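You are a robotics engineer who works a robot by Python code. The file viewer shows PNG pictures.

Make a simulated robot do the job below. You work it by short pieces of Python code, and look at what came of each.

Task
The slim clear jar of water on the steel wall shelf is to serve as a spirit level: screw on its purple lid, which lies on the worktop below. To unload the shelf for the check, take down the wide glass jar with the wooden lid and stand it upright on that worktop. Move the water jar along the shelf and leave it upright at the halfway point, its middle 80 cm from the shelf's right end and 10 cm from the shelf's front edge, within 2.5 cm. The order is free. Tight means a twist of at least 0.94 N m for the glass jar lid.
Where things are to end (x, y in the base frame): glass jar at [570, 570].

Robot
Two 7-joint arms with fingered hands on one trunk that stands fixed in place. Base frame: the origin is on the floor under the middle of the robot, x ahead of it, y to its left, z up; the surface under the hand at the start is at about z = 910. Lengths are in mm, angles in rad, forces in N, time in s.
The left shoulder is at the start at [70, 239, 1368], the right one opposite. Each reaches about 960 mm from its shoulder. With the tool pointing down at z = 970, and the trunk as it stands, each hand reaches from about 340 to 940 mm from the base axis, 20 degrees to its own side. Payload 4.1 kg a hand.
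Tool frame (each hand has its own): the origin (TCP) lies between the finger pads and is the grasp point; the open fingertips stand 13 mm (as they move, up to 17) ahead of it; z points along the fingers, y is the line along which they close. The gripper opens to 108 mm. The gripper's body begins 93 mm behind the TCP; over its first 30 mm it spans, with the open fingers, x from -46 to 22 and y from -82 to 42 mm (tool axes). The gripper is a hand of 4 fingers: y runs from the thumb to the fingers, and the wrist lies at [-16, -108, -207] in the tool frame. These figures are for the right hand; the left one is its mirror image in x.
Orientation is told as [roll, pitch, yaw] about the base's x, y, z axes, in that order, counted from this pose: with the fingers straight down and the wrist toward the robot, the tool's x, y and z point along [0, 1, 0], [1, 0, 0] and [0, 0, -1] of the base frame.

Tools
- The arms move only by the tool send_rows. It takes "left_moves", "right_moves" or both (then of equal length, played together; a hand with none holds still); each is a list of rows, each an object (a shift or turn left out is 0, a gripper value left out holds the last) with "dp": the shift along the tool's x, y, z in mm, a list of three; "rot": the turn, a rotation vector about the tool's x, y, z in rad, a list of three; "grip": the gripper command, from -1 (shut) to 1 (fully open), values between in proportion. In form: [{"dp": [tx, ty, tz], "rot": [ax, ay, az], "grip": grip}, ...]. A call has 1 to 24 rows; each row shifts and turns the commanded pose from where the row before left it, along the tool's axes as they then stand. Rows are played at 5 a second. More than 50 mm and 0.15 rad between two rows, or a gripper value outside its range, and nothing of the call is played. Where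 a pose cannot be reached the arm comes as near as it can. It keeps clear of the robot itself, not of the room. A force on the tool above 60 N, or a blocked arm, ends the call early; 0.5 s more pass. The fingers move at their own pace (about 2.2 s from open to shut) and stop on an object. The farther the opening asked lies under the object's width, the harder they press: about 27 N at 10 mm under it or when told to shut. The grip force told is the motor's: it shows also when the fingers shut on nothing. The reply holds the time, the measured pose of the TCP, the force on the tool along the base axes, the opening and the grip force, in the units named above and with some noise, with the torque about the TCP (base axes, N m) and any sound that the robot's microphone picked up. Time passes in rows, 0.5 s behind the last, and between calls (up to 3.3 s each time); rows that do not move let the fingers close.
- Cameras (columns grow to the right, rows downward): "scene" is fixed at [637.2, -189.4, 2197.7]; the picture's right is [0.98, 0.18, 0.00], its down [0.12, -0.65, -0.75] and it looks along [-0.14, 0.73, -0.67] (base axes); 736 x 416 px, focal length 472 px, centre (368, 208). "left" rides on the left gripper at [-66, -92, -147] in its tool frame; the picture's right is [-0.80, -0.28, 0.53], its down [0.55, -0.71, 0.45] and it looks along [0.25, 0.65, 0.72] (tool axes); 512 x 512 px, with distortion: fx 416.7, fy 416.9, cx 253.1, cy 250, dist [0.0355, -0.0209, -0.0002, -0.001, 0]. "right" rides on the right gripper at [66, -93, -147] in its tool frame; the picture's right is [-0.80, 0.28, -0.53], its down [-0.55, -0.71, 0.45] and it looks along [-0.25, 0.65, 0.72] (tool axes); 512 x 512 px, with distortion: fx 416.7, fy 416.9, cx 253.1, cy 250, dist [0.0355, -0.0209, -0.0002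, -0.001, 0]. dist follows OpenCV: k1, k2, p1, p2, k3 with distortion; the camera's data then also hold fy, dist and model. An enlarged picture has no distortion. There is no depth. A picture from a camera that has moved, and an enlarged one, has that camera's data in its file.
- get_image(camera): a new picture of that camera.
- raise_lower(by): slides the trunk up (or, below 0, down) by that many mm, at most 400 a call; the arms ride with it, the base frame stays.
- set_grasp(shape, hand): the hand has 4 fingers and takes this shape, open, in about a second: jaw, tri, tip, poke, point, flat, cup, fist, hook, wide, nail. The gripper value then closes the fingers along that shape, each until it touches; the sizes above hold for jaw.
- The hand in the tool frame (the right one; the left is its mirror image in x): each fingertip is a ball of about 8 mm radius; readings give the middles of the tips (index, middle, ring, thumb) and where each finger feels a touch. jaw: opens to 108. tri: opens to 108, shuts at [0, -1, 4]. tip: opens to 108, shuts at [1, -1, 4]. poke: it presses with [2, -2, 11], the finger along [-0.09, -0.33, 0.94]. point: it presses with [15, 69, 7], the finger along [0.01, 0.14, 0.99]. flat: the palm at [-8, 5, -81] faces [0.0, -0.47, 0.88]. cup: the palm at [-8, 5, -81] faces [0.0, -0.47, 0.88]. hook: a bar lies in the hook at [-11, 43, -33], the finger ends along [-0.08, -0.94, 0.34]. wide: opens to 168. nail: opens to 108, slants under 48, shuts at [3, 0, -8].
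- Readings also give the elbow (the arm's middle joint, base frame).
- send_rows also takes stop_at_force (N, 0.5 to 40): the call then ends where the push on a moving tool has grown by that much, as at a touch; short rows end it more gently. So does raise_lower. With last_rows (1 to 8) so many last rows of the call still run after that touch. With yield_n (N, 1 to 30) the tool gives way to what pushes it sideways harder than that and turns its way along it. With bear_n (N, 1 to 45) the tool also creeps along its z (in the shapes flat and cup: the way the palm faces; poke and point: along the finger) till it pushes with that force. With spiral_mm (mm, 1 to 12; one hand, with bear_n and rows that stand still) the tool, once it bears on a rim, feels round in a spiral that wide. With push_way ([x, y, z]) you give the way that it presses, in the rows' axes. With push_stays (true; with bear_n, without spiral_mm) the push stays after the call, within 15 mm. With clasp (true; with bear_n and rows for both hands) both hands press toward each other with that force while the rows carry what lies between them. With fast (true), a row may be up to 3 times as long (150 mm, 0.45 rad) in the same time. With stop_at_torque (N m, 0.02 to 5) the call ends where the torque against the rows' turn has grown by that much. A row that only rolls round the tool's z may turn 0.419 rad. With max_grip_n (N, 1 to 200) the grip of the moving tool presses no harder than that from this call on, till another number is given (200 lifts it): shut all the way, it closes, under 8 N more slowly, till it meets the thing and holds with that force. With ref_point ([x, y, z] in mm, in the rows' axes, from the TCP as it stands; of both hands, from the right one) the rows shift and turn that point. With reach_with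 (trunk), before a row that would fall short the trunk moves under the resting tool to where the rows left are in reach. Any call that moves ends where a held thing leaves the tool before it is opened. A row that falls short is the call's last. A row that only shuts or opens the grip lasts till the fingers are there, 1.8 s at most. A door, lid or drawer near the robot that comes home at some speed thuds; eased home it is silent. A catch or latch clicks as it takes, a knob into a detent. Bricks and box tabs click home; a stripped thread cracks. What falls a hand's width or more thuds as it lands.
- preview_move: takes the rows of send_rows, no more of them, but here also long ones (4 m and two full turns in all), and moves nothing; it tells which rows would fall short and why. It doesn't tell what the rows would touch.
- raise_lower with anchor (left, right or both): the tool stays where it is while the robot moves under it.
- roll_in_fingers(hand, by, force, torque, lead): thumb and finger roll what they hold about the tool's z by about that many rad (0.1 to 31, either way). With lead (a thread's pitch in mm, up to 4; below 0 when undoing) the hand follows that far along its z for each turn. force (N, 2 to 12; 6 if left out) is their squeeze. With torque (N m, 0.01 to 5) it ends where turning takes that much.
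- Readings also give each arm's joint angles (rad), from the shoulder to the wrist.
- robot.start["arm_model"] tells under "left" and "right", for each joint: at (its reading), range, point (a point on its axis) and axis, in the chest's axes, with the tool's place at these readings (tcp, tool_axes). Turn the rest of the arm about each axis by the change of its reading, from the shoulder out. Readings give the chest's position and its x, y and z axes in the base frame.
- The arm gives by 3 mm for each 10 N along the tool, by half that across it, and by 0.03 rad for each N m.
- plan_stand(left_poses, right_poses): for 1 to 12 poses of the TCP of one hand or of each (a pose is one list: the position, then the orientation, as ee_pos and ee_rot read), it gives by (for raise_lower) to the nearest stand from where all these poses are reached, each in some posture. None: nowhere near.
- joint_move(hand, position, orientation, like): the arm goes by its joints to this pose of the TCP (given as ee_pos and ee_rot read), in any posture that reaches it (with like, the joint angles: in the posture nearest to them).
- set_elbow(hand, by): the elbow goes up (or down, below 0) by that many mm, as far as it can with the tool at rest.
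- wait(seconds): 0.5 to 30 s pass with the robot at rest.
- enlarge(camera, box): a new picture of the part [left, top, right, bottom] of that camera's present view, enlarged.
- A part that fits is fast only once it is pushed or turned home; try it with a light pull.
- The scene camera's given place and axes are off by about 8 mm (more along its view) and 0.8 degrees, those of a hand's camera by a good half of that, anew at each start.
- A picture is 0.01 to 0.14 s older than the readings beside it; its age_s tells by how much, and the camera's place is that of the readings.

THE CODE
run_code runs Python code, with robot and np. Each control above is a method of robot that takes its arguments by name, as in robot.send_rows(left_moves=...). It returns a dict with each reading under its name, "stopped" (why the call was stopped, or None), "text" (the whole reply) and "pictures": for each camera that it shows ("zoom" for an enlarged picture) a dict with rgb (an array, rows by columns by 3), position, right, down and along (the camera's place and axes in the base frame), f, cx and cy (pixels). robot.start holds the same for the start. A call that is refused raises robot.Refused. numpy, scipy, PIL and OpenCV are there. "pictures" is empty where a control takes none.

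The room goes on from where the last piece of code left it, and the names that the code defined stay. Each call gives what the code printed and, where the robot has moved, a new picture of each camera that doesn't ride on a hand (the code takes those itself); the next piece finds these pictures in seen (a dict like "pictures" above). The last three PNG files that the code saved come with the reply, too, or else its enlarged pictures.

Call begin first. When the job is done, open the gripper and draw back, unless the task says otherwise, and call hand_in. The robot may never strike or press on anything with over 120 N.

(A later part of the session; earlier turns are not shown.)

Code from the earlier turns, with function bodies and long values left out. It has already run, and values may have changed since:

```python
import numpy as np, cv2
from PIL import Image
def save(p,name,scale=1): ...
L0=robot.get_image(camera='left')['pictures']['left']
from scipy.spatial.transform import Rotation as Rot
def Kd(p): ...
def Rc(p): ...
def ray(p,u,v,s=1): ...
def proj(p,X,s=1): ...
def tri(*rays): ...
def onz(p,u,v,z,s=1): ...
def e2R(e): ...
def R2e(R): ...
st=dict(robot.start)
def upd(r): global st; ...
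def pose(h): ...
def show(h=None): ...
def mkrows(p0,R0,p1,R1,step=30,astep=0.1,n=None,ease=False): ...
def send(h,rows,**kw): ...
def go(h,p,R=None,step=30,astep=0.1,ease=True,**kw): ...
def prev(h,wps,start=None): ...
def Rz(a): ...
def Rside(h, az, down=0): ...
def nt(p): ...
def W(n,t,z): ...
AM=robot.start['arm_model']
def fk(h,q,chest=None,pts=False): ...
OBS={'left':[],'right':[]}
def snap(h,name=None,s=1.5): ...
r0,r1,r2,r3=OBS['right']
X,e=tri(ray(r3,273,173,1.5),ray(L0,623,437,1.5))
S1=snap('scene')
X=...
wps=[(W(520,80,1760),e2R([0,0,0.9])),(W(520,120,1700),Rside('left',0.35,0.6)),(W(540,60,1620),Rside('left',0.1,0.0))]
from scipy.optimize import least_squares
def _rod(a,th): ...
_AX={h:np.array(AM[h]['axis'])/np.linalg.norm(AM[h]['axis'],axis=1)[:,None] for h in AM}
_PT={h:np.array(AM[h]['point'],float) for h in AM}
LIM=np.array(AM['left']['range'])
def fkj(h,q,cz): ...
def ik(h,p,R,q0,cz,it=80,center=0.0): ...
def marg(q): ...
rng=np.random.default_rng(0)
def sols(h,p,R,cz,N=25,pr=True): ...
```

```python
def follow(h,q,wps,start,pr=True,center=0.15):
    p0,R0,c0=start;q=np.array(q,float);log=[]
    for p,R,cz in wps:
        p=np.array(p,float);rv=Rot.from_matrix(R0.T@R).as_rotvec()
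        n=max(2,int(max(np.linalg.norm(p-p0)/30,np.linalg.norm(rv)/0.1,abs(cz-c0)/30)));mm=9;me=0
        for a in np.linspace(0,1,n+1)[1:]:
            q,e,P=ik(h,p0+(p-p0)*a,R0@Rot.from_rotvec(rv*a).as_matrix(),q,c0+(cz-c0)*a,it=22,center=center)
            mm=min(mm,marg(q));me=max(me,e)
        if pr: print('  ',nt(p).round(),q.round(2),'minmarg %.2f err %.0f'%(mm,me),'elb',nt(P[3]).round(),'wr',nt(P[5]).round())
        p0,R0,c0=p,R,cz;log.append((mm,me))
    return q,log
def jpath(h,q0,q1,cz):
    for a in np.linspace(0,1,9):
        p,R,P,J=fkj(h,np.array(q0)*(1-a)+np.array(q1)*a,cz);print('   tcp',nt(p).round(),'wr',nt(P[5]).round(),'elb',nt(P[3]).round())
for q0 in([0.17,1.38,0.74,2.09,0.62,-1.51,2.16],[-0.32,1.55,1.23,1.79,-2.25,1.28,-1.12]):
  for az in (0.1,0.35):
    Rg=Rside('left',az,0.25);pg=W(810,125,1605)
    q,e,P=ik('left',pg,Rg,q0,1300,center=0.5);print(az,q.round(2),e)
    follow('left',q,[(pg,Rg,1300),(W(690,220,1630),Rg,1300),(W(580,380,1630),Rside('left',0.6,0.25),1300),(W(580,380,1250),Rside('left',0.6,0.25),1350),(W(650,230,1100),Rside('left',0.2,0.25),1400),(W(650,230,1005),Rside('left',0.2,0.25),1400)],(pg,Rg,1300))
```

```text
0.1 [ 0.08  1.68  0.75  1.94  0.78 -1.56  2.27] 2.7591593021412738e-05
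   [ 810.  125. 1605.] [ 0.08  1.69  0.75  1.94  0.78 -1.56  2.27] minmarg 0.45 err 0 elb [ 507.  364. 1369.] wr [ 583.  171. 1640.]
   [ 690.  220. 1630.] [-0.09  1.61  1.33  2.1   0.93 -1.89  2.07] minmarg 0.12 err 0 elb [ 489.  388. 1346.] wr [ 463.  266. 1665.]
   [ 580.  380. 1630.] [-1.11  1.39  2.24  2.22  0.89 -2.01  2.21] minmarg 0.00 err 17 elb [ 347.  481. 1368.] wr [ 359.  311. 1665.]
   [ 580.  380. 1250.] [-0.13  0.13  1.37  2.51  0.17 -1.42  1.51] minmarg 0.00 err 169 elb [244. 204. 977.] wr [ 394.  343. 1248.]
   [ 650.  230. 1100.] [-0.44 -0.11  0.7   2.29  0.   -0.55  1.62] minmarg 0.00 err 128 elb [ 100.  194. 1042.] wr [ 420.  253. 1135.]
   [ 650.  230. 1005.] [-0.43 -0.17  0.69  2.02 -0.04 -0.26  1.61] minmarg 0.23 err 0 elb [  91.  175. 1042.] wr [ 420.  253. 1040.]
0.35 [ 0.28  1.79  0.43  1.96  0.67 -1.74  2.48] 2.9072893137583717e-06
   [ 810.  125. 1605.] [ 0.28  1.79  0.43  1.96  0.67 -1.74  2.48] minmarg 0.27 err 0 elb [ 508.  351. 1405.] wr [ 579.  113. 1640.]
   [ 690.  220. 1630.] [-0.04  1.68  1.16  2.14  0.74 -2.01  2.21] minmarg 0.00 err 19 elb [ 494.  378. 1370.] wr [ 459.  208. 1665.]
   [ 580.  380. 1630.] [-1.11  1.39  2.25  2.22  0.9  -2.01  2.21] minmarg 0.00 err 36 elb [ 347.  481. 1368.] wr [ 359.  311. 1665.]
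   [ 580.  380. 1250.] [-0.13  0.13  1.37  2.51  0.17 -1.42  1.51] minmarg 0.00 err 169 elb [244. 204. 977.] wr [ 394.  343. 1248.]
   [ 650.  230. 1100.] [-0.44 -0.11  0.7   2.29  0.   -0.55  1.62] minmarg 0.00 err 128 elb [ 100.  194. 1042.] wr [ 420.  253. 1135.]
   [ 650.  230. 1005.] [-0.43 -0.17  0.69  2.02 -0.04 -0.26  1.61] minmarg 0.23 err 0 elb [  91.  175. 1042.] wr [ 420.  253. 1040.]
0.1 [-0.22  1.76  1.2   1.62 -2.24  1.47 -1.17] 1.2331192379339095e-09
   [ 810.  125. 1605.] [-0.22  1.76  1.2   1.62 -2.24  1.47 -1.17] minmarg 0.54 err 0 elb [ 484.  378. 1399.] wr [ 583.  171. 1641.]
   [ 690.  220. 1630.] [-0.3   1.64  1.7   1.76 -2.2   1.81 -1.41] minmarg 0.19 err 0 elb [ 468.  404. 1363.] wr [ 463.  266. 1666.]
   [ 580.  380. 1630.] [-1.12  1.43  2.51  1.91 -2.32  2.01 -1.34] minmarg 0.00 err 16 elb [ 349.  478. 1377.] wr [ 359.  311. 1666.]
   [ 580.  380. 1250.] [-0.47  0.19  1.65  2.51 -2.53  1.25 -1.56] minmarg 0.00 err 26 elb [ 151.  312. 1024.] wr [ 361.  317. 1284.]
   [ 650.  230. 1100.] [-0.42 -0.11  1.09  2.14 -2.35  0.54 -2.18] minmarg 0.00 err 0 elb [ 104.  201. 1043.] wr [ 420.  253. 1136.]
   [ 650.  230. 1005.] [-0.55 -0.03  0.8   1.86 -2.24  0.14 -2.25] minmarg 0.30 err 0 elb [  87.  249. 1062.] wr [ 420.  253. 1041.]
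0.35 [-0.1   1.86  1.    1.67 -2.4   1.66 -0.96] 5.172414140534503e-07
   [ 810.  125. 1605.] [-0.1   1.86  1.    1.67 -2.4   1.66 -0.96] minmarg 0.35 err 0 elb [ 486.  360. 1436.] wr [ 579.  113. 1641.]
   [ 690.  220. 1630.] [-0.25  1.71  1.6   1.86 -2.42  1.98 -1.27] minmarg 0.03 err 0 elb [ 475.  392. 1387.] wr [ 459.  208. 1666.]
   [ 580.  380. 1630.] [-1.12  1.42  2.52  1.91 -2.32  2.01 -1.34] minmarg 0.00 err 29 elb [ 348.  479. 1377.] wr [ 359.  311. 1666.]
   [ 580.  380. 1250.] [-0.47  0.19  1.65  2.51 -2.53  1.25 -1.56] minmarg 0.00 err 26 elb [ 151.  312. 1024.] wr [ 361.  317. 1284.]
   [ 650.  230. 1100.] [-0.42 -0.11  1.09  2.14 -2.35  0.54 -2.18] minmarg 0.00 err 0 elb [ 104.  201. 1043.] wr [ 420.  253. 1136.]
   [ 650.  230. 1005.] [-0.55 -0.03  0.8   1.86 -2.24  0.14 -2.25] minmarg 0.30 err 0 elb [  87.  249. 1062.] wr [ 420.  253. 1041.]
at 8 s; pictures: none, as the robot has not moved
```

```python
def opt_pose(h,q0,n,z,cz,tilt,t=None,az=None,t0=100,az0=0):
    mid=LIM.mean(1);rg=(LIM[:,1]-LIM[:,0])/2
    def f(x):
        q=x[:7];tt=x[7]*300 if t is None else t;a=x[8] if az is None else az
        p,R,P,J=fkj(h,q,cz)
        return np.r_[(p-W(n,tt,z))/10,Rot.from_matrix(R@Rside(h,a,tilt).T).as_rotvec()*30,((q-mid)/rg)**6,0.03*(q-q0),0.01*(x[7]-t0/300),0.01*(x[8]-az0)]
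    s=least_squares(f,np.r_[q0,t0/300,az0]);x=s.x
    P=fkj(h,x[:7],cz)[2]
    tt=x[7]*300 if t is None else t;a=x[8] if az is None else az
    print('n',n,'z',z,'cz',cz,'t %.0f az %.2f'%(tt,a),x[:7].round(2),'m %.2f'%marg(x[:7]),'elb',nt(P[3]).round(),'wr',nt(P[5]).round())
    return x[:7],tt,a
for q0 in([0.17,1.38,0.74,2.09,0.62,-1.51,2.16],[-0.32,1.55,1.23,1.79,-2.25,1.28,-1.12]):
    print()
    q,t,a=opt_pose('left',np.array(q0),810,1605,1300,0.2,t=125)
    for n,z,cz in((700,1625,1300),(590,1625,1300),(590,1500,1350),(590,1350,1400),(650,1200,1400)):
        q,t,a=opt_pose('left',q,n,z,cz,0.2,t0=t,az0=a)
    q,t,a=opt_pose('left',q,650,1100,1400,0.2,t=230,az0=a)
    q,t,a=opt_pose('left',q,650,1005,1400,0.2,t=230,az0=a)
```

```text
n 810 z 1605 cz 1300 t 125 az -0.56 [-0.13  1.6   1.11  1.67  1.47 -1.16  1.63] m 0.84 elb [ 491.  386. 1342.] wr [ 659.  302. 1630.]
n 700 z 1625 cz 1300 t -20 az -0.89 [ 0.06  1.69  0.91  1.87  1.69 -1.06  1.75] m 0.64 elb [ 502.  368. 1374.] wr [ 615.  196. 1650.]
n 590 z 1625 cz 1300 t -372 az -1.49 [ 1.41  1.03 -0.33  1.66  1.54 -1.07  1.63] m 0.85 elb [ 609.   62. 1377.] wr [ 641. -145. 1650.]
n 590 z 1500 cz 1350 t -509 az -1.57 [ 1.21  0.72 -0.41  1.58  1.35 -0.88  1.43] m 0.94 elb [ 592.  -23. 1315.] wr [ 659. -287. 1525.]
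n 590 z 1350 cz 1400 t -541 az -1.55 [ 0.92  0.57 -0.46  1.57  1.22 -0.68  1.26] m 0.94 elb [ 555.  -16. 1243.] wr [ 655. -317. 1375.]
n 650 z 1200 cz 1400 t -502 az -1.38 [ 0.69  0.55 -0.46  1.49  1.13 -0.47  1.13] m 0.95 elb [ 524.   33. 1171.] wr [ 675. -270. 1225.]
n 650 z 1100 cz 1400 t 230 az 0.05 [-0.64  0.09  0.55  2.19 -0.07 -0.33  1.94] m 0.33 elb [  90.  293. 1081.] wr [ 424.  287. 1125.]
n 650 z 1005 cz 1400 t 230 az -0.02 [-0.61  0.07  0.52  1.96  0.21 -0.09  1.62] m 0.47 elb [  93.  281. 1073.] wr [ 429.  303. 1030.]

n 810 z 1605 cz 1300 t 125 az -0.42 [-0.21  1.64  1.19  1.35 -1.66  1.14 -1.75] m 0.87 elb [ 485.  390. 1356.] wr [ 636.  279. 1630.]
n 700 z 1625 cz 1300 t -55 az -0.73 [-0.02  1.81  0.85  1.57 -1.43  0.97 -1.54] m 0.75 elb [ 493.  362. 1415.] wr [ 581.  145. 1650.]
n 590 z 1625 cz 1300 t -99 az -0.95 [ 0.09  1.82  0.81  1.75 -1.31  0.97 -1.48] m 0.75 elb [ 495.  359. 1419.] wr [ 517.  122. 1650.]
n 590 z 1500 cz 1350 t -208 az -1.20 [ 0.47  1.51  0.09  1.95 -1.44  0.67 -1.63] m 0.56 elb [ 553.  312. 1362.] wr [ 575.   24. 1525.]
n 590 z 1350 cz 1400 t -314 az -1.30 [ 0.77  1.4  -0.78  1.9  -1.62  0.12 -1.7 ] m 0.62 elb [ 585.  250. 1388.] wr [ 598.  -82. 1375.]
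n 650 z 1200 cz 1400 t -229 az -1.13 [ 0.69  1.5  -1.2   1.8  -1.65 -0.37 -1.73] m 0.71 elb [ 569.  284. 1393.] wr [ 619.    2. 1225.]
n 650 z 1100 cz 1400 t 230 az -0.65 [-0.29  1.79 -1.24  1.56 -1.62 -1.38 -1.46] m 0.63 elb [ 478.  397. 1454.] wr [ 514.  419. 1125.]
n 650 z 1005 cz 1400 t 230 az -0.55 [-0.32  1.52 -1.14  1.39 -1.62 -1.29 -1.54] m 0.72 elb [ 457.  417. 1360.] wr [ 497.  405. 1030.]
at 8 s; pictures: none, as the robot has not moved
```

```python
tl=0.2
RS=lambda a:Rside('left',a,tl)
pg=W(810,125,1605)
q,e,P=ik('left',pg,RS(-0.25),[-0.21,1.64,1.19,1.35,-1.66,1.14,-1.75],1368,center=0.5);print(q.round(2),e)
follow('left',q,[(pg,RS(-0.25),1368),(W(690,110,1630),RS(-0.5),1368),(W(575,-60,1630),RS(-0.9),1368),(W(570,-160,1480),RS(-1.1),1368),(W(575,-160,1270),RS(-1.1),1368),(W(640,0,1180),RS(-0.8),1368),(W(650,230,1150),RS(-0.4),1368),(W(650,230,1005),RS(-0.3),1368)],(pg,RS(-0.25),1368))
qn=np.array(st['left_joint angles'])
for p,R in((W(540,-60,1720),RS(-0.9)),(W(500,0,1780),RS(-0.7))):
    q1,e,P=ik('left',p,R,[0.09,1.82,0.81,1.75,-1.31,0.97,-1.48],1368,center=0.5);print(q1.round(2),e)
    jpath('left',qn,q1,1368)
```

```text
[-0.28  1.5   1.22  1.63 -1.94  1.15 -1.48] 7.836081759552188e-13
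   [ 810.  125. 1605.] [-0.28  1.5   1.22  1.63 -1.94  1.15 -1.48] minmarg 0.86 err 0 elb [ 472.  407. 1375.] wr [ 612.  247. 1630.]
   [ 690.  110. 1630.] [-0.27  1.45  1.41  1.77 -1.69  1.33 -1.57] minmarg 0.67 err 0 elb [ 466.  412. 1359.] wr [ 528.  277. 1655.]
   [ 575.  -60. 1630.] [-0.14  1.62  1.11  1.95 -1.45  1.06 -1.4 ] minmarg 0.56 err 0 elb [ 490.  386. 1415.] wr [ 491.  157. 1655.]
   [ 570. -160. 1480.] [-0.11  1.58  0.57  2.13 -1.56  0.56 -1.45] minmarg 0.39 err 0 elb [ 501.  379. 1389.] wr [ 531.   69. 1505.]
   [ 575. -160. 1270.] [-0.22  1.27  0.19  2.18 -1.89  0.31 -1.62] minmarg 0.30 err 0 elb [ 465.  392. 1259.] wr [ 536.   69. 1295.]
   [ 640.    0. 1180.] [-0.86  1.35  0.34  2.03 -1.87 -0.24 -1.67] minmarg 0.29 err 0 elb [ 381.  468. 1342.] wr [ 535.  208. 1205.]
   [ 650.  230. 1150.] [-1.15  0.97  0.67  1.94 -2.4  -0.27 -1.15] minmarg 0.00 err 50 elb [ 223.  508. 1321.] wr [ 487.  365. 1176.]
   [ 650.  230. 1005.] [-0.94  0.91  0.22  1.66 -2.14 -0.49 -1.6 ] minmarg 0.01 err 0 elb [ 238.  488. 1246.] wr [ 458.  362. 1030.]
[ 0.17  1.8   0.97  1.79 -1.37  1.2  -1.35] 1.8557507122032746e-10
   tcp [ 559.   14. 1779.] wr [ 494.  103. 1985.] elb [ 374.  245. 1697.]
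   tcp [ 662.   41. 1849.] wr [ 493.  138. 1979.] elb [ 391.  268. 1678.]
   tcp [ 706.   88. 1955.] wr [ 485.  164. 1967.] elb [ 408.  290. 1656.]
   tcp [ 670.  123. 2057.] wr [ 472.  180. 1946.] elb [ 424.  309. 1632.]
   tcp [ 575.  119. 2108.] wr [ 458.  187. 1917.] elb [ 439.  325. 1606.]
   tcp [ 472.   69. 2081.] wr [ 447.  186. 1879.] elb [ 454.  339. 1578.]
   tcp [ 419.   -4. 1980.] wr [ 442.  179. 1836.] elb [ 468.  349. 1549.]
   tcp [ 448.  -59. 1845.] wr [ 445.  168. 1790.] elb [ 481.  357. 1518.]
   tcp [ 540.  -60. 1720.] wr [ 456.  157. 1745.] elb [ 493.  361. 1486.]
[ 0.48  1.93  0.92  1.71 -1.45  1.52 -1.22] 8.092622181173371e-05
   tcp [ 559.   14. 1779.] wr [ 494.  103. 1985.] elb [ 374.  245. 1697.]
   tcp [ 649.   42. 1875.] wr [ 474.  146. 1989.] elb [ 382.  270. 1682.]
   tcp [ 664.   97. 2007.] wr [ 447.  181. 1984.] elb [ 391.  294. 1664.]
   tcp [ 587.  142. 2118.] wr [ 418.  204. 1969.] elb [ 401.  314. 1645.]
   tcp [ 456.  141. 2156.] wr [ 391.  217. 1944.] elb [ 413.  330. 1624.]
   tcp [ 345.   89. 2104.] wr [ 371.  220. 1911.] elb [ 426.  344. 1602.]
   tcp [ 317.   18. 1991.] wr [ 362.  216. 1874.] elb [ 439.  353. 1579.]
   tcp [ 384.  -24. 1870.] wr [ 363.  206. 1838.] elb [ 454.  358. 1556.]
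   tcp [ 500.    0. 1780.] wr [ 375.  196. 1805.] elb [ 469.  360. 1533.]
at 8 s; pictures: none, as the robot has not moved
```

```python
def prev(h,wps,start=None):
    p0,R0=start or pose(h);rows=[]
    for p,R in wps:
        rows+=mkrows(p0,R0,p,R,n=1);p0,R0=np.array(p,float),R
    return robot.preview_move(**{h+'_moves':rows})['text'].split('\n')[0]
path=[(W(570,-80,1760),Rside('left',-0.9,1.0)),(W(575,-100,1680),RS(-0.9)),(W(690,110,1630),RS(-0.5)),(pg,RS(-0.25)),(W(690,110,1630),RS(-0.5)),(W(575,-100,1630),RS(-0.9)),(W(570,-250,1480),RS(-1.1)),(W(575,-250,1270),RS(-1.1)),(W(640,-50,1150),RS(-0.8)),(W(650,230,1100),RS(-0.4)),(W(650,230,1005),RS(-0.3))]
print(prev('left',path))
follow('left',qn,[(p,R,1368) for p,R in path],(*pose('left'),1368),center=0.5);
```

```text
every row is in reach
   [ 570.  -80. 1760.] [-0.08  2.38  1.08  1.47  2.02 -1.63  1.44] minmarg 0.09 err 0 elb [ 413.  270. 1664.] wr [ 477.   57. 1925.]
   [ 575. -100. 1680.] [ 0.07  1.76  0.91  2.24  1.49 -1.05  2.24] minmarg 0.27 err 0 elb [ 498.  364. 1466.] wr [ 491.  117. 1705.]
   [ 690.  110. 1630.] [-0.2   1.41  1.32  2.17  1.33 -1.38  1.95] minmarg 0.26 err 0 elb [ 472.  406. 1341.] wr [ 528.  277. 1655.]
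   [ 810.  125. 1605.] [-0.09  1.43  0.98  2.    0.96 -1.27  2.  ] minmarg 0.37 err 0 elb [ 493.  386. 1340.] wr [ 612.  247. 1630.]
   [ 690.  110. 1630.] [-0.19  1.41  1.31  2.17  1.33 -1.39  1.95] minmarg 0.34 err 0 elb [ 475.  404. 1340.] wr [ 528.  277. 1655.]
   [ 575. -100. 1630.] [-0.02  1.66  0.93  2.37  1.38 -1.03  2.28] minmarg 0.15 err 0 elb [ 500.  374. 1427.] wr [ 491.  117. 1655.]
   [ 570. -250. 1480.] [ 0.59  1.08  0.01  2.46  0.87 -1.14  2.16] minmarg 0.04 err 0 elb [ 580.  206. 1253.] wr [ 531.  -21. 1505.]
   [ 575. -250. 1270.] [ 0.14  0.67 -0.06  2.43  0.56 -0.91  1.76] minmarg 0.02 err 0 elb [ 446.  225. 1077.] wr [ 536.  -21. 1295.]
   [ 640.  -50. 1150.] [-0.47  0.7   0.18  2.33  0.53 -0.41  1.68] minmarg 0.07 err 0 elb [ 294.  388. 1104.] wr [ 535.  158. 1175.]
   [ 650.  230. 1100.] [-0.97  0.63  0.49  2.16  0.96  0.01  1.39] minmarg 0.18 err 0 elb [ 149.  466. 1203.] wr [ 472.  380. 1125.]
   [ 650.  230. 1005.] [-0.83  0.47  0.37  2.    0.83  0.06  1.33] minmarg 0.24 err 0 elb [ 137.  418. 1135.] wr [ 458.  362. 1030.]
at 8 s; pictures: scene
```

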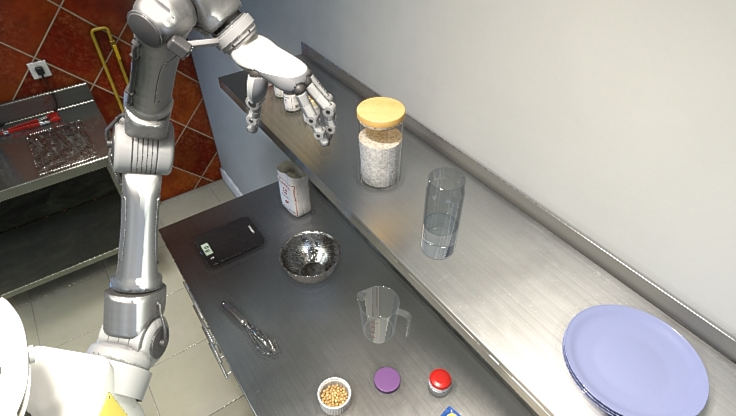

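```python
wps=[(W(570,-20,1770),Rside('left',-0.5,0.9)),(W(590,-20,1700),Rside('left',-0.3,0.3)),(W(640,130,1700),Rside('left',0.0,0.3))]
print(prev('left',wps))
for i,(p,R) in enumerate(wps):
    go('left',p,R);show('left');snap('left',f'l{i}.png')
```

```text
every row is in reach
left pos [ 415.9  387.1 1769.4] rot [-0.671  0.001  1.068] F [-0.3  0.4  0.1] T [0.01 0.   0.03] w 107.5 gf 0.0 
   q [ 0.326  2.445  0.641  1.611  1.99  -1.649  1.756] elb [  27.8  471.9 1671. ]
t 12.5 chest [3.7, 0.4, 1367.9] stopped None
left pos [ 430.6  402.5 1701.4] rot [-1.276  0.     1.273] F [-0.1 -0.2 -0.2] T [-0.01  0.02 -0.02] w 107.5 gf 0.1 
   q [ 0.661  1.894  0.503  2.311  1.342 -1.695  2.525] elb [  93.1  592.5 1517.9]
t 14.8 chest [3.9, 0.9, 1367.9] stopped None
left pos [ 362.4  544.4 1699. ] rot [-1.264 -0.005  1.569] F [-0.4 -0.1  0. ] T [-0.01 -0.01 -0.02] w 107.5 gf 0.2 
   q [ 0.218  1.723  1.063  2.218  1.105 -2.014  2.26 ] elb [  94.3  613.  1459.9]
t 17.5 chest [3.7, 1.9, 1369.5] stopped None
at 18 s; pictures: scene, l0.png, l1.png, l2.png
```

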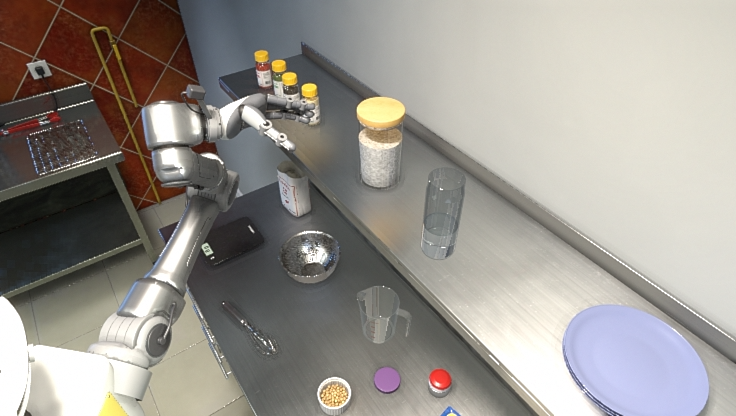

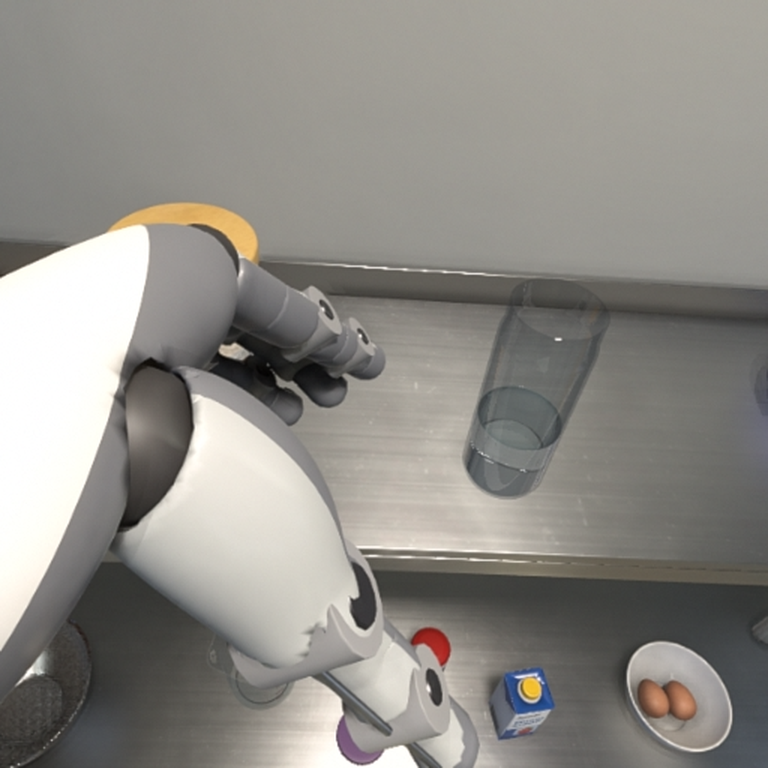

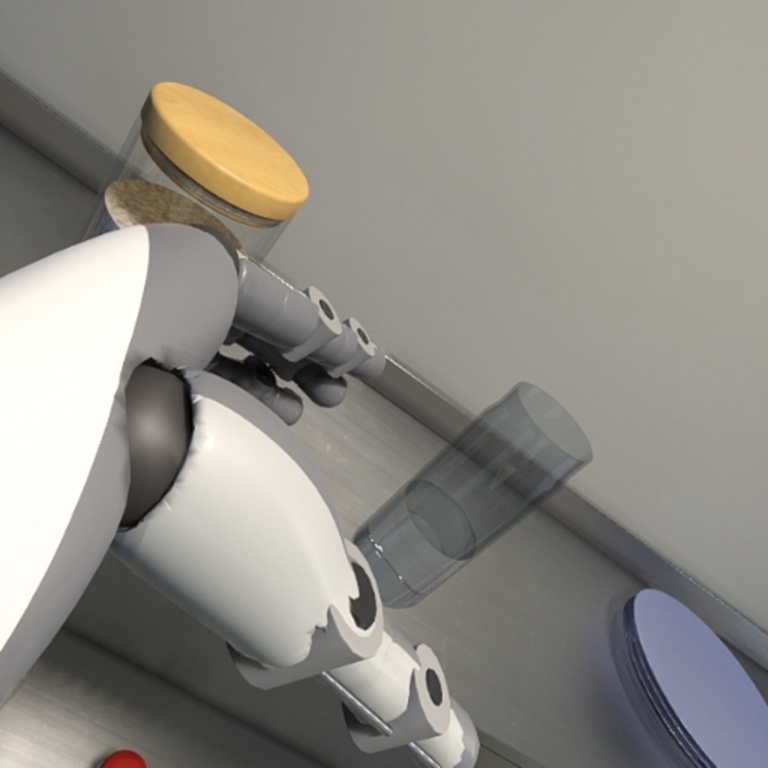

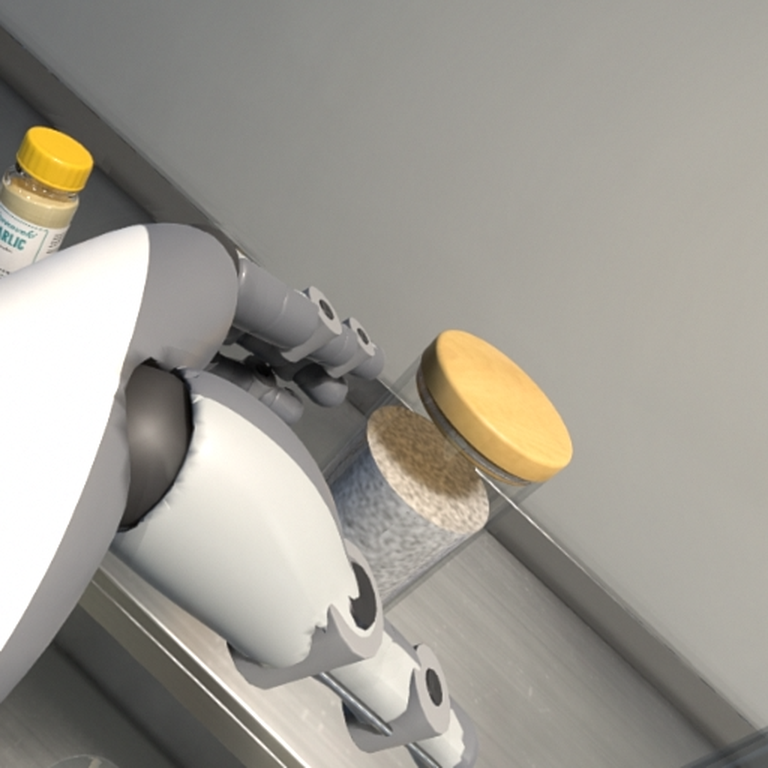

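```python
l0,l1,l2,l3=OBS['left']
X,e=tri(ray(l2,235,142,1.5),ray(l3,508,400,1.5),ray(l0,82,622,1.5));print('woodlid',X,nt(X),e);WJ=X
X,e=tri(ray(l1,560,310,1.5),ray(l2,555,422,1.5));print('water top',X,nt(X),e);JT=X
X,e=tri(ray(l1,503,465,1.5),ray(l0,418,372,1.5));print('water bot',X,nt(X),e)
X,e=tri(ray(l1,531,687,1.5),ray(l0,623,437,1.5),ray(r3,273,173,1.5));print('cream',X,nt(X),e)
def circ(c,r,ax=(0,0,1),n=72):
    ax=np.array(ax,float);ax/=np.linalg.norm(ax);u=np.cross(ax,[1,0.1,0.2]);u/=np.linalg.norm(u);v=np.cross(ax,u)
    a=np.linspace(0,2*np.pi,n);return np.array(c)+r*(np.outer(np.cos(a),u)+np.outer(np.sin(a),v))
def overlay(p,curves,s=2,crop=None,col=(255,0,0)):
    im=cv2.resize(p['rgb'],None,fx=s,fy=s,interpolation=cv2.INTER_CUBIC).copy()
    for c in curves:
        c=np.atleast_2d(c)
        if (((c-np.array(p['position']))@np.array(p['along']))<10).any(): continue
        uv=proj(p,c,s)
        for u in uv:
            if abs(u).max()<5000: cv2.circle(im,(int(round(u[0])),int(round(u[1]))),1,col,-1)
    if crop: im=im[int(crop[1]*s):int(crop[3]*s),int(crop[0]*s):int(crop[2]*s)]
    return im
def cyl(xy,zs,rs): return [circ([xy[0],xy[1],z],r) for z,r in zip(zs,rs)]
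cs=cyl(WJ,[WJ[2],WJ[2]-18,1509],[50,50,46])+cyl(JT,[JT[2],1509],[33,35])
for i,p in enumerate((l1,l2,l3)): Image.fromarray(overlay(p,cs)).save(f'o{i}.png')
```

```text
woodlid [ 477.456  623.357 1698.45 ] [ 778.393  103.168 1698.45 ] [10.9, 1.0, 10.2]
water top [ 636.429  439.857 1688.212] [ 761.049 -138.997 1688.212] [0.3, 0.3]
water bot [ 708.08   468.105 1435.365] [ 831.688 -169.689 1435.365] [2.2, 2.2]
cream [ 726.128  333.729 1045.155] [ 749.432 -277.468 1045.155] [7.4, 3.4, 4.1]
at 18 s; pictures: o0.png, o1.png, o2.png
```

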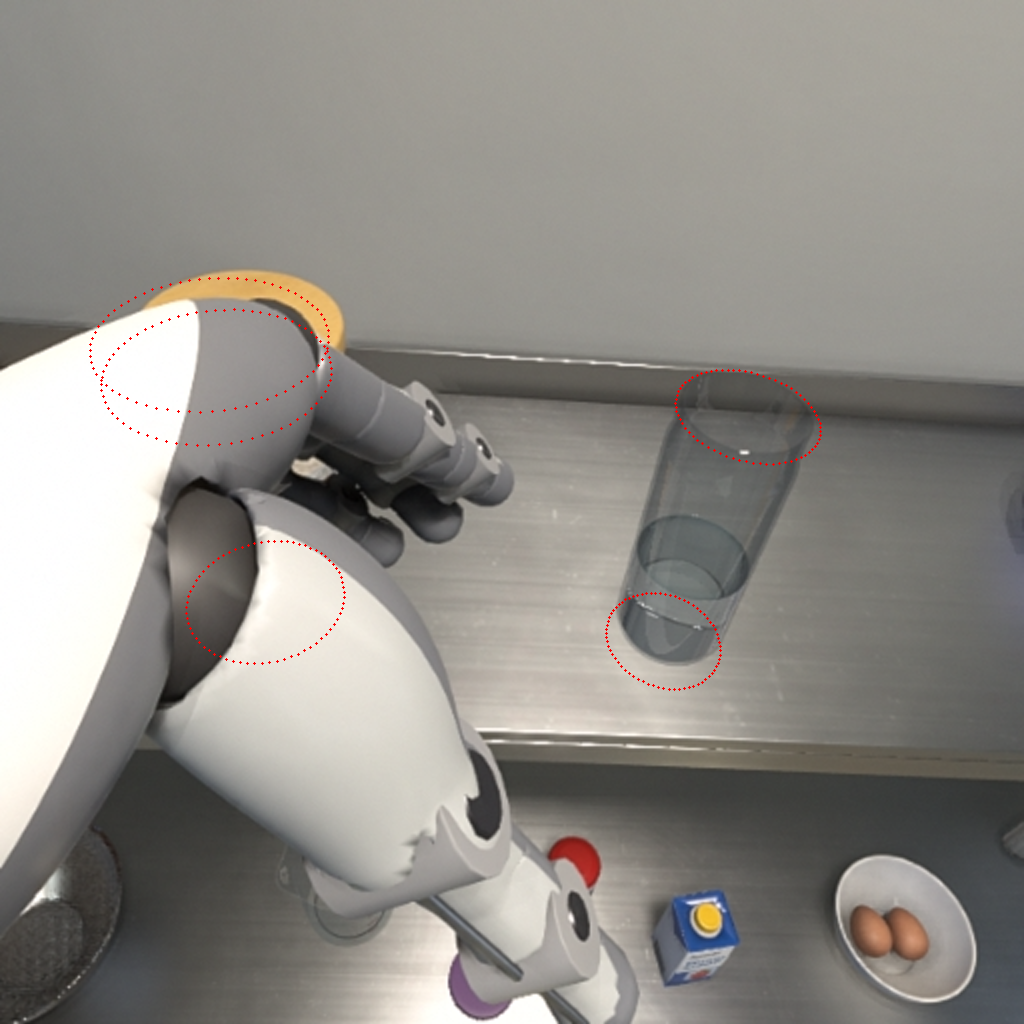

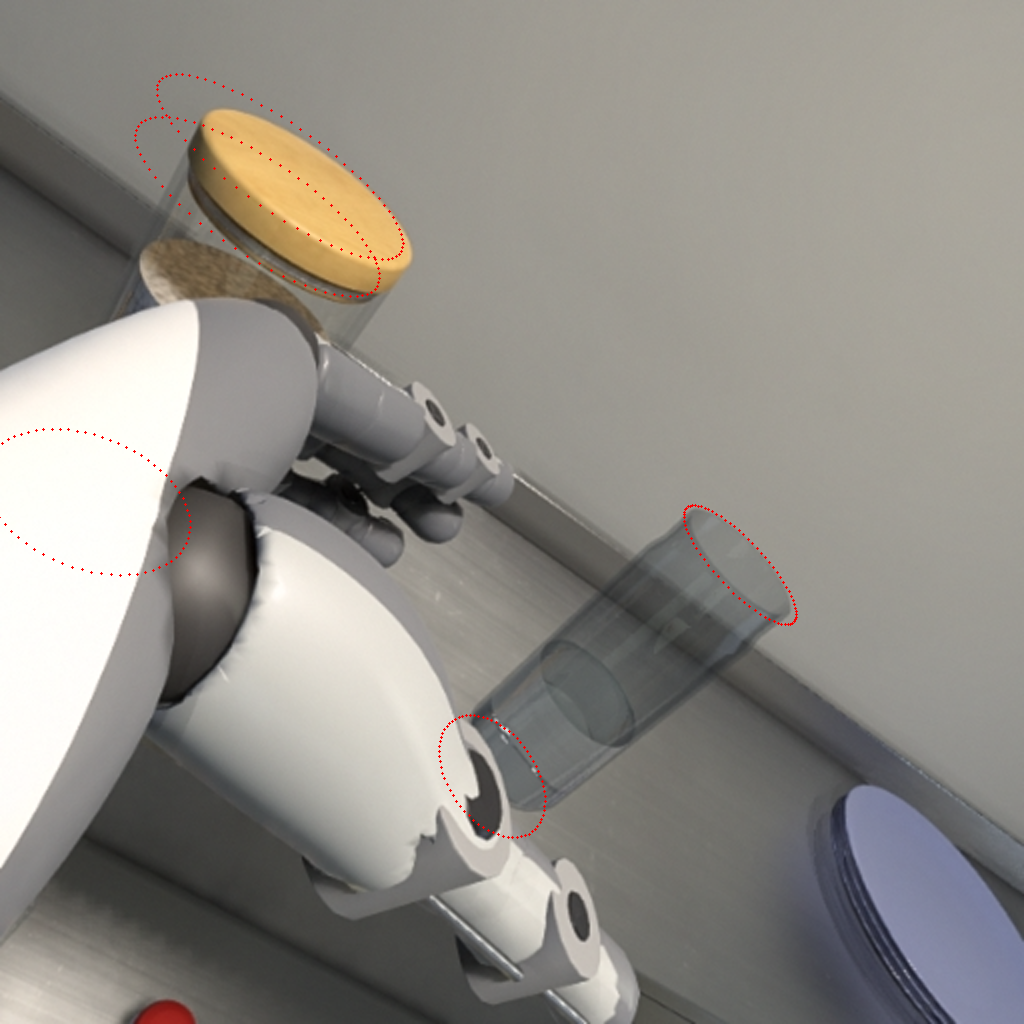

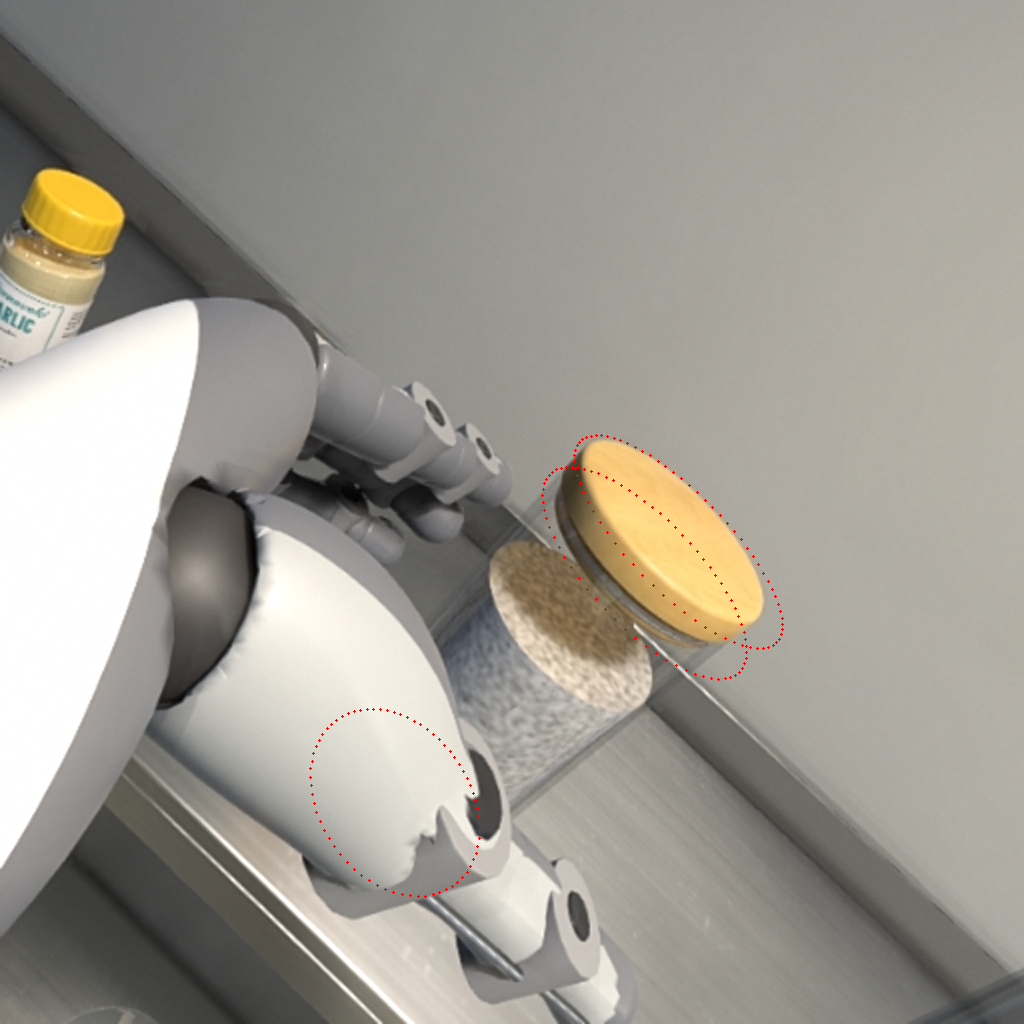

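```python
def tips_img(h,p,name,box=(160,190,360,512),s=3):
    tips=np.array(st[h+'_fingertips'])@p['R'].T+p['tcp']
    cs=[circ(t,8,t-np.array(p['position']),n=24) for t in tips]
    Image.fromarray(overlay(p,cs,s=s,crop=box)).save(name)
    print(proj(p,tips))
tips_img('left',l1,'a.png');tips_img('right',r2,'b.png',box=(160,190,360,512))
for h in OBS:
    for p in OBS[h]: print(h,p['R'].T@(np.array(p['position'])-p['tcp']),(p['R'].T@Rc(p))[:,2])
```

```text
[[238.182 233.243]
 [210.266 250.774]
 [180.558 264.815]
 [290.57  495.562]]
[[263.49  232.334]
 [291.492 250.032]
 [321.534 264.966]
 [211.426 493.795]]
left [ -65.3    -91.965 -145.87 ] [0.249 0.65  0.718]
left [ -65.858  -92.859 -147.802] [0.247 0.65  0.719]
left [ -65.663  -92.405 -146.517] [0.248 0.649 0.719]
left [ -65.776  -92.382 -148.534] [0.249 0.649 0.719]
right [  65.117  -91.477 -146.509] [-0.249  0.65   0.718]
right [  65.9    -92.142 -147.124] [-0.249  0.65   0.718]
right [  64.741  -93.005 -149.331] [-0.251  0.649  0.718]
right [  66.29   -92.163 -147.525] [-0.249  0.648  0.72 ]
at 18 s; pictures: a.png, b.png
```

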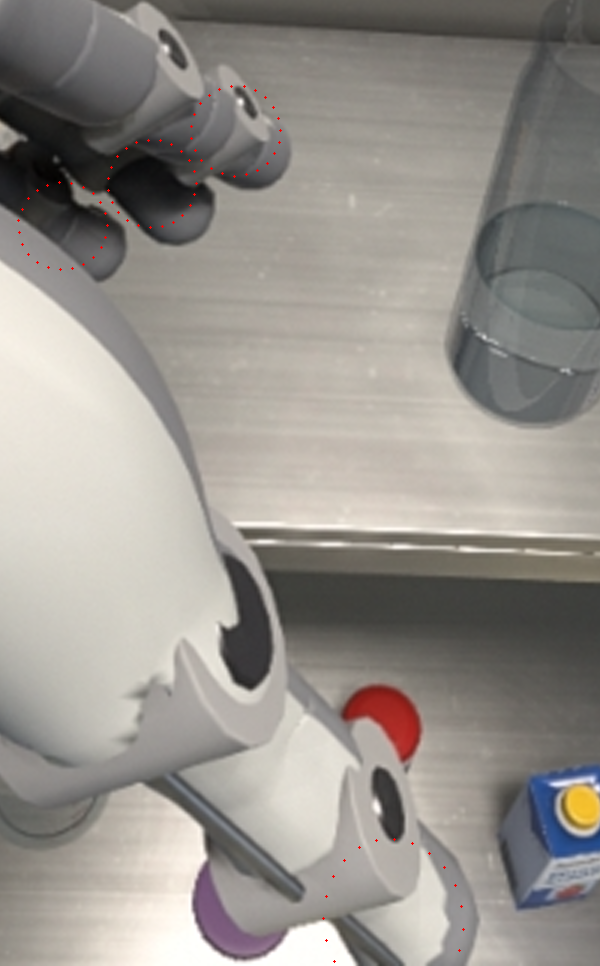

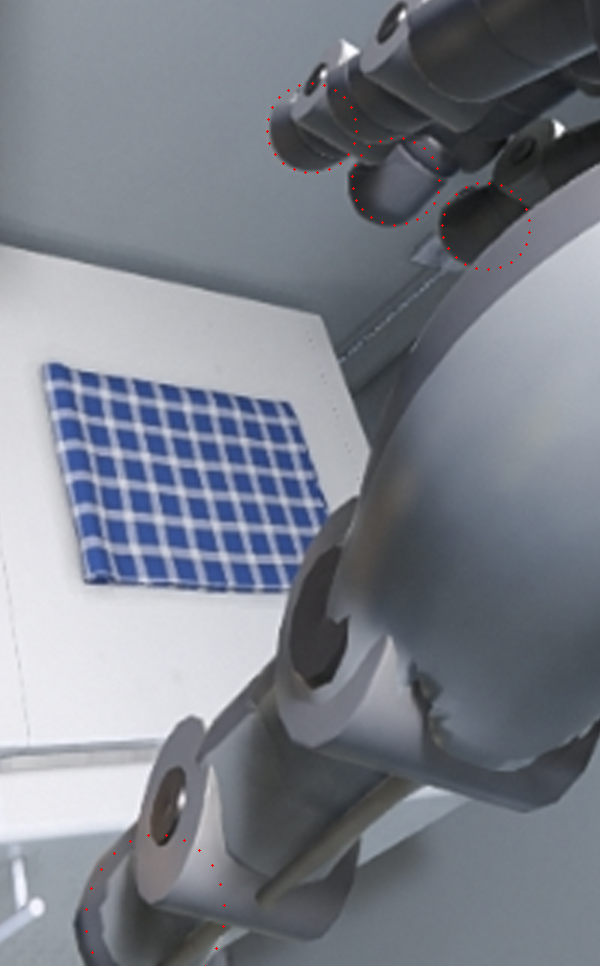

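```python
def blob(p,u,v,kind,s=1,R=40):
    hsv=cv2.cvtColor(p['rgb'],cv2.COLOR_RGB2HSV).astype(int);H,S,V=hsv[...,0],hsv[...,1],hsv[...,2]
    m={'wood':(H>12)&(H<28)&(S>95)&(V>105),'purple':(H>128)&(H<162)&(S>55),'yellow':(H>17)&(H<32)&(S>140)&(V>110),'red':((H<6)|(H>173))&(S>140)}[kind].astype(np.uint8)
    m=cv2.morphologyEx(m,cv2.MORPH_OPEN,np.ones((2,2),np.uint8),anchor=(0,0)) if False else m
    n,lab,stt,cen=cv2.connectedComponentsWithStats(m)
    k=lab[int(v/s),int(u/s)];assert k>0
    mm=(lab==k).astype(np.uint8)
    c=max(cv2.findContours(mm,cv2.RETR_EXTERNAL,cv2.CHAIN_APPROX_NONE)[0],key=len)
    M=cv2.moments(c);return np.array([M['m10']/M['m00'],M['m01']/M['m00']]),c[:,0].astype(float)
CAL={'left':np.zeros(6),'right':np.zeros(6),'scene':np.zeros(6)}
def cal(p,h,x=None):
    x=CAL[h] if x is None else x
    R=Rc(p);q=dict(p);R2=R@Rot.from_rotvec(x[3:]).as_matrix()
    q['position']=np.array(p['position'])+R@x[:3];q['right'],q['down'],q['along']=R2.T
    return q
def px(u,v,s): return np.array([(u+.5)/s-.5,(v+.5)/s-.5])
V={'l0':(l0,'left'),'l1':(l1,'left'),'l2':(l2,'left'),'l3':(l3,'left'),'r0':(r0,'right'),'r1':(r1,'right'),'r2':(r2,'right'),'r3':(r3,'right'),'s':(S1,'scene')}
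PTS={'corner':[('r0',px(461,252,1.5)),('r1',px(313,149,1.5)),('r2',px(311,147,1.5))],
'ccorner':[('r0',px(383,583,1.5)),('r1',px(285,574,1.5)),('r2',px(208,702,1.5))],
'pepper':[('r0',px(296,312,1.5)),('r1',px(177,260,1.5)),('r2',px(168,331,1.5)),('l0',px(637,126,1.5))],
'lid':[('r3',blob(r3,81,122,'purple',1.5)[0]),('l0',blob(l0,625,610,'purple',1.5)[0]),('s',blob(S1,387,379,'purple')[0])],
'red':[('r3',blob(r3,200,120,'red',1.5)[0]),('l0',blob(l0,560,520,'red',1.5)[0]),('s',blob(S1,437,380,'red')[0])],
'cream':[('r3',blob(r3,273,173,'yellow',1.5)[0]),('l0',blob(l0,623,437,'yellow',1.5)[0]),('l1',blob(l1,531,687,'yellow',1.5)[0])],
'wood':[('l2',blob(l2,235,142,'wood',1.5)[0]),('l3',blob(l3,508,400,'wood',1.5)[0]),('s',blob(S1,381,108,'wood')[0])],
'jtop':[('l1',px(560,310,1.5)),('l2',px(555,422,1.5)),('s',px(893,358,2))],
'egg1':[('l0',px(661,320,1.5)),('l1',px(680,700,1.5)),('r0',px(108,415,1.5))],
'egg2':[('l0',px(655,341,1.5)),('l1',px(653,698,1.5)),('r0',px(79,418,1.5))],
}
for k in PTS: print(k,[(a,b.round(1)) for a,b in PTS[k]])
# shelf front top edge pixels
EDGE=[('s',px(440,157,2)),('r0',px(461,252,1.5))]
TIP={'left':(np.array(st['left_fingertips'])[:3]@l1['R'].T+l1['tcp'],'l1',np.array([[241.7,237.7],[215.8,255.8],[187,268.8]])),
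     'right':(np.array(st['right_fingertips'])[:3]@r2['R'].T+r2['tcp'],'r2',np.array([[263.8,232.3],[290.6,250],[321,264.5]]))}
def BA():
    names=list(PTS);X0=[tri(*[ray(V[v][0],*uv) for v,uv in PTS[k]])[0] for k in names]
    def f(x):
        c={'left':x[:6],'right':x[6:12],'scene':x[12:18]};C={v:cal(p,h,c[h]) for v,(p,h) in V.items()}
        r=[x[:3]/3,x[3:6]/0.005,x[6:9]/3,x[9:12]/0.005,x[12:15]/8,x[15:18]/0.012]
        for i,k in enumerate(names):
            for v,uv in PTS[k]: r.append((proj(C[v],x[18+3*i:21+3*i])[0]-uv)/0.8)
        for h,(T,v,uv) in TIP.items(): r.append((proj(C[v],T)-uv).ravel()/2)
        return np.concatenate(r)
    s=least_squares(f,np.r_[np.zeros(18),np.ravel(X0)],x_scale=np.r_[[1,1,1,.002,.002,.002]*3,np.ones(3*len(names))],loss='soft_l1',f_scale=2)
    x=s.x;CAL.update(left=x[:6],right=x[6:12],scene=x[12:18]);P3={}
    for h in CAL: print(h,CAL[h][:3],np.degrees(CAL[h][3:]))
    for i,k in enumerate(names):
        X=x[18+3*i:21+3*i];P3[k]=X
        print(k,X.round(1),nt(X).round(1),[(v,round(float(np.linalg.norm(proj(cal(*V[v]),X)[0]-uv)),1)) for v,uv in PTS[k]])
    return P3
P3=BA()
```

```text
Traceback (most recent call last):
  File "code17", line 25, in <module>
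    'wood':[('l2',blob(l2,235,142,'wood',1.5)[0]),('l3',blob(l3,508,400,'wood',1.5)[0]),('s',blob(S1,381,108,'wood')[0])],
                                                                                             ~~~~^^^^^^^^^^^^^^^^^^^
  File "code17", line 7, in blob
    k=lab[int(v/s),int(u/s)];assert k>0
                                    ^^^
AssertionError
at 18 s; pictures: none, as the robot has not moved
```

```python
def blob(p,u,v,kind,s=1,R=40):
    hsv=cv2.cvtColor(p['rgb'],cv2.COLOR_RGB2HSV).astype(int);H,S,V=hsv[...,0],hsv[...,1],hsv[...,2]
    m={'wood':(H>12)&(H<32)&(S>95)&(V>105),'wood2':(H>12)&(H<34)&(S>70)&(V>160),'purple':(H>128)&(H<162)&(S>55),'yellow':(H>17)&(H<32)&(S>140)&(V>110),'red':((H<6)|(H>173))&(S>140)}[kind].astype(np.uint8)
    n,lab,stt,cen=cv2.connectedComponentsWithStats(m)
    k=lab[int(v/s),int(u/s)];assert k>0
    mm=(lab==k).astype(np.uint8)
    c=max(cv2.findContours(mm,cv2.RETR_EXTERNAL,cv2.CHAIN_APPROX_NONE)[0],key=len)
    M=cv2.moments(c);return np.array([M['m10']/M['m00'],M['m01']/M['m00']]),c[:,0].astype(float)
PTS={'corner':[('r0',px(461,252,1.5)),('r1',px(313,149,1.5)),('r2',px(311,147,1.5))],
'ccorner':[('r0',px(383,583,1.5)),('r1',px(285,574,1.5)),('r2',px(208,702,1.5))],
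'pepper':[('r0',px(296,312,1.5)),('r1',px(177,260,1.5)),('r2',px(168,331,1.5)),('l0',px(637,126,1.5))],
'lid':[('r3',blob(r3,81,122,'purple',1.5)[0]),('l0',blob(l0,625,610,'purple',1.5)[0]),('s',blob(S1,387,379,'purple')[0])],
'red':[('r3',blob(r3,200,120,'red',1.5)[0]),('l0',blob(l0,560,520,'red',1.5)[0]),('s',blob(S1,437,380,'red')[0])],
'cream':[('r3',blob(r3,273,173,'yellow',1.5)[0]),('l0',blob(l0,623,437,'yellow',1.5)[0]),('l1',blob(l1,531,687,'yellow',1.5)[0])],
'wood':[('l2',px(228,153,1.5)),('l3',px(498,407,1.5)),('s',px(761,225,2))],
'jtop':[('l1',px(560,310,1.5)),('l2',px(555,422,1.5)),('s',px(893,358,2))],
'egg1':[('l0',px(661,320,1.5)),('l1',px(680,700,1.5)),('r0',px(108,415,1.5))],
'egg2':[('l0',px(655,341,1.5)),('l1',px(653,698,1.5)),('r0',px(79,418,1.5))],
}
print(blob(l2,235,142,'wood',1.5)[0]*1.5,blob(l3,508,400,'wood',1.5)[0]*1.5)
TIP={'left':(np.array(st['left_fingertips'])[:3]@l1['R'].T+l1['tcp'],'l1',np.array([[241.7,237.7],[215.8,255.8],[187,268.8]])),
     'right':(np.array(st['right_fingertips'])[:3]@r2['R'].T+r2['tcp'],'r2',np.array([[263.8,232.3],[290.6,250],[321,264.5]]))}
def BA():
    names=list(PTS);X0=[tri(*[ray(V[v][0],*uv) for v,uv in PTS[k]])[0] for k in names]
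    def f(x):
        c={'left':x[:6],'right':x[6:12],'scene':x[12:18]};C={v:cal(p,h,c[h]) for v,(p,h) in V.items()}
        r=[x[:3]/3,x[3:6]/0.005,x[6:9]/3,x[9:12]/0.005,x[12:15]/8,x[15:18]/0.012]
        for i,k in enumerate(names):
            for v,uv in PTS[k]: r.append((proj(C[v],x[18+3*i:21+3*i])[0]-uv)/0.8)
        for h,(T,v,uv) in TIP.items(): r.append((proj(C[v],T)-uv).ravel()/2)
        return np.concatenate(r)
    s=least_squares(f,np.r_[np.zeros(18),np.ravel(X0)],x_scale=np.r_[[1,1,1,.002,.002,.002]*3,np.ones(3*len(names))],loss='soft_l1',f_scale=2)
    x=s.x;CAL.update(left=x[:6],right=x[6:12],scene=x[12:18]);P3={}
    for h in CAL: print(h,CAL[h][:3],np.degrees(CAL[h][3:]))
    for i,k in enumerate(names):
        X=x[18+3*i:21+3*i];P3[k]=X
        print(k,X.round(1),nt(X).round(1),[(v,round(float(np.linalg.norm(proj(cal(*V[v]),X)[0]-uv)),1)) for v,uv in PTS[k]])
    return P3
P3=BA()
WJ=P3['wood'];JT=P3['jtop']
cs=cyl(WJ,[WJ[2]+8,WJ[2]-8,1509],[47,47,45])+cyl(JT,[JT[2],1509],[31,33])+[np.array([W(700,t,1509) for t in np.linspace(-800,800,300)])]
Image.fromarray(overlay(cal(*V['l1']),cs)).save('o0.png');Image.fromarray(overlay(cal(*V['l3']),cs)).save('o1.png');Image.fromarray(overlay(cal(*V['s']),cs,s=3,crop=(200,30,560,416))).save('o2.png')
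```

```text
[226.    152.426] [498.643 408.336]
left [-1.148 -1.143 -6.864] [ 0.375 -0.255 -0.103]
right [-1.567 -0.437  2.963] [-0.135  0.6    0.112]
scene [-5.854  8.1    5.482] [-0.616 -0.246 -0.072]
corner [1056.6  -71.5 1510.8] [ 696.6 -797.7 1510.8] [('r0', 0.4), ('r1', 0.9), ('r2', 1.6)]
ccorner [ 938.1 -402.1  914.6] [ 379.  -947.7  914.6] [('r0', 1.1), ('r1', 1.3), ('r2', 0.4)]
pepper [1217.     9.4 1085.1] [ 867.2 -853.9 1085.1] [('r0', 1.3), ('r1', 0.9), ('r2', 0.7), ('l0', 1.1)]
lid [557.5 473.1 918.7] [728.8 -59.7 918.7] [('r3', 0.6), ('l0', 0.9), ('s', 0.5)]
red [703.5 478.3 963.9] [ 835.7 -159.2  963.9] [('r3', 0.1), ('l0', 0.2), ('s', 0.3)]
cream [ 734.2  336.8 1040.1] [ 757.3 -281.  1040.1] [('r3', 0.7), ('l0', 0.2), ('l1', 0.6)]
wood [ 497.2  643.9 1682. ] [ 806.9  103.7 1682. ] [('l2', 0.2), ('l3', 0.3), ('s', 0.2)]
jtop [ 643.8  445.2 1686.8] [ 770.1 -140.5 1686.8] [('l1', 0.5), ('l2', 0.5), ('s', 0.2)]
egg1 [943.9 167.3 927.1] [ 785.7 -549.2  927.1] [('l0', 0.3), ('l1', 0.2), ('r0', 0.1)]
egg2 [912.2 198.5 931.9] [ 785.4 -504.7  931.9] [('l0', 0.3), ('l1', 0.2), ('r0', 0.2)]
at 18 s; pictures: o0.png, o1.png, o2.png
```

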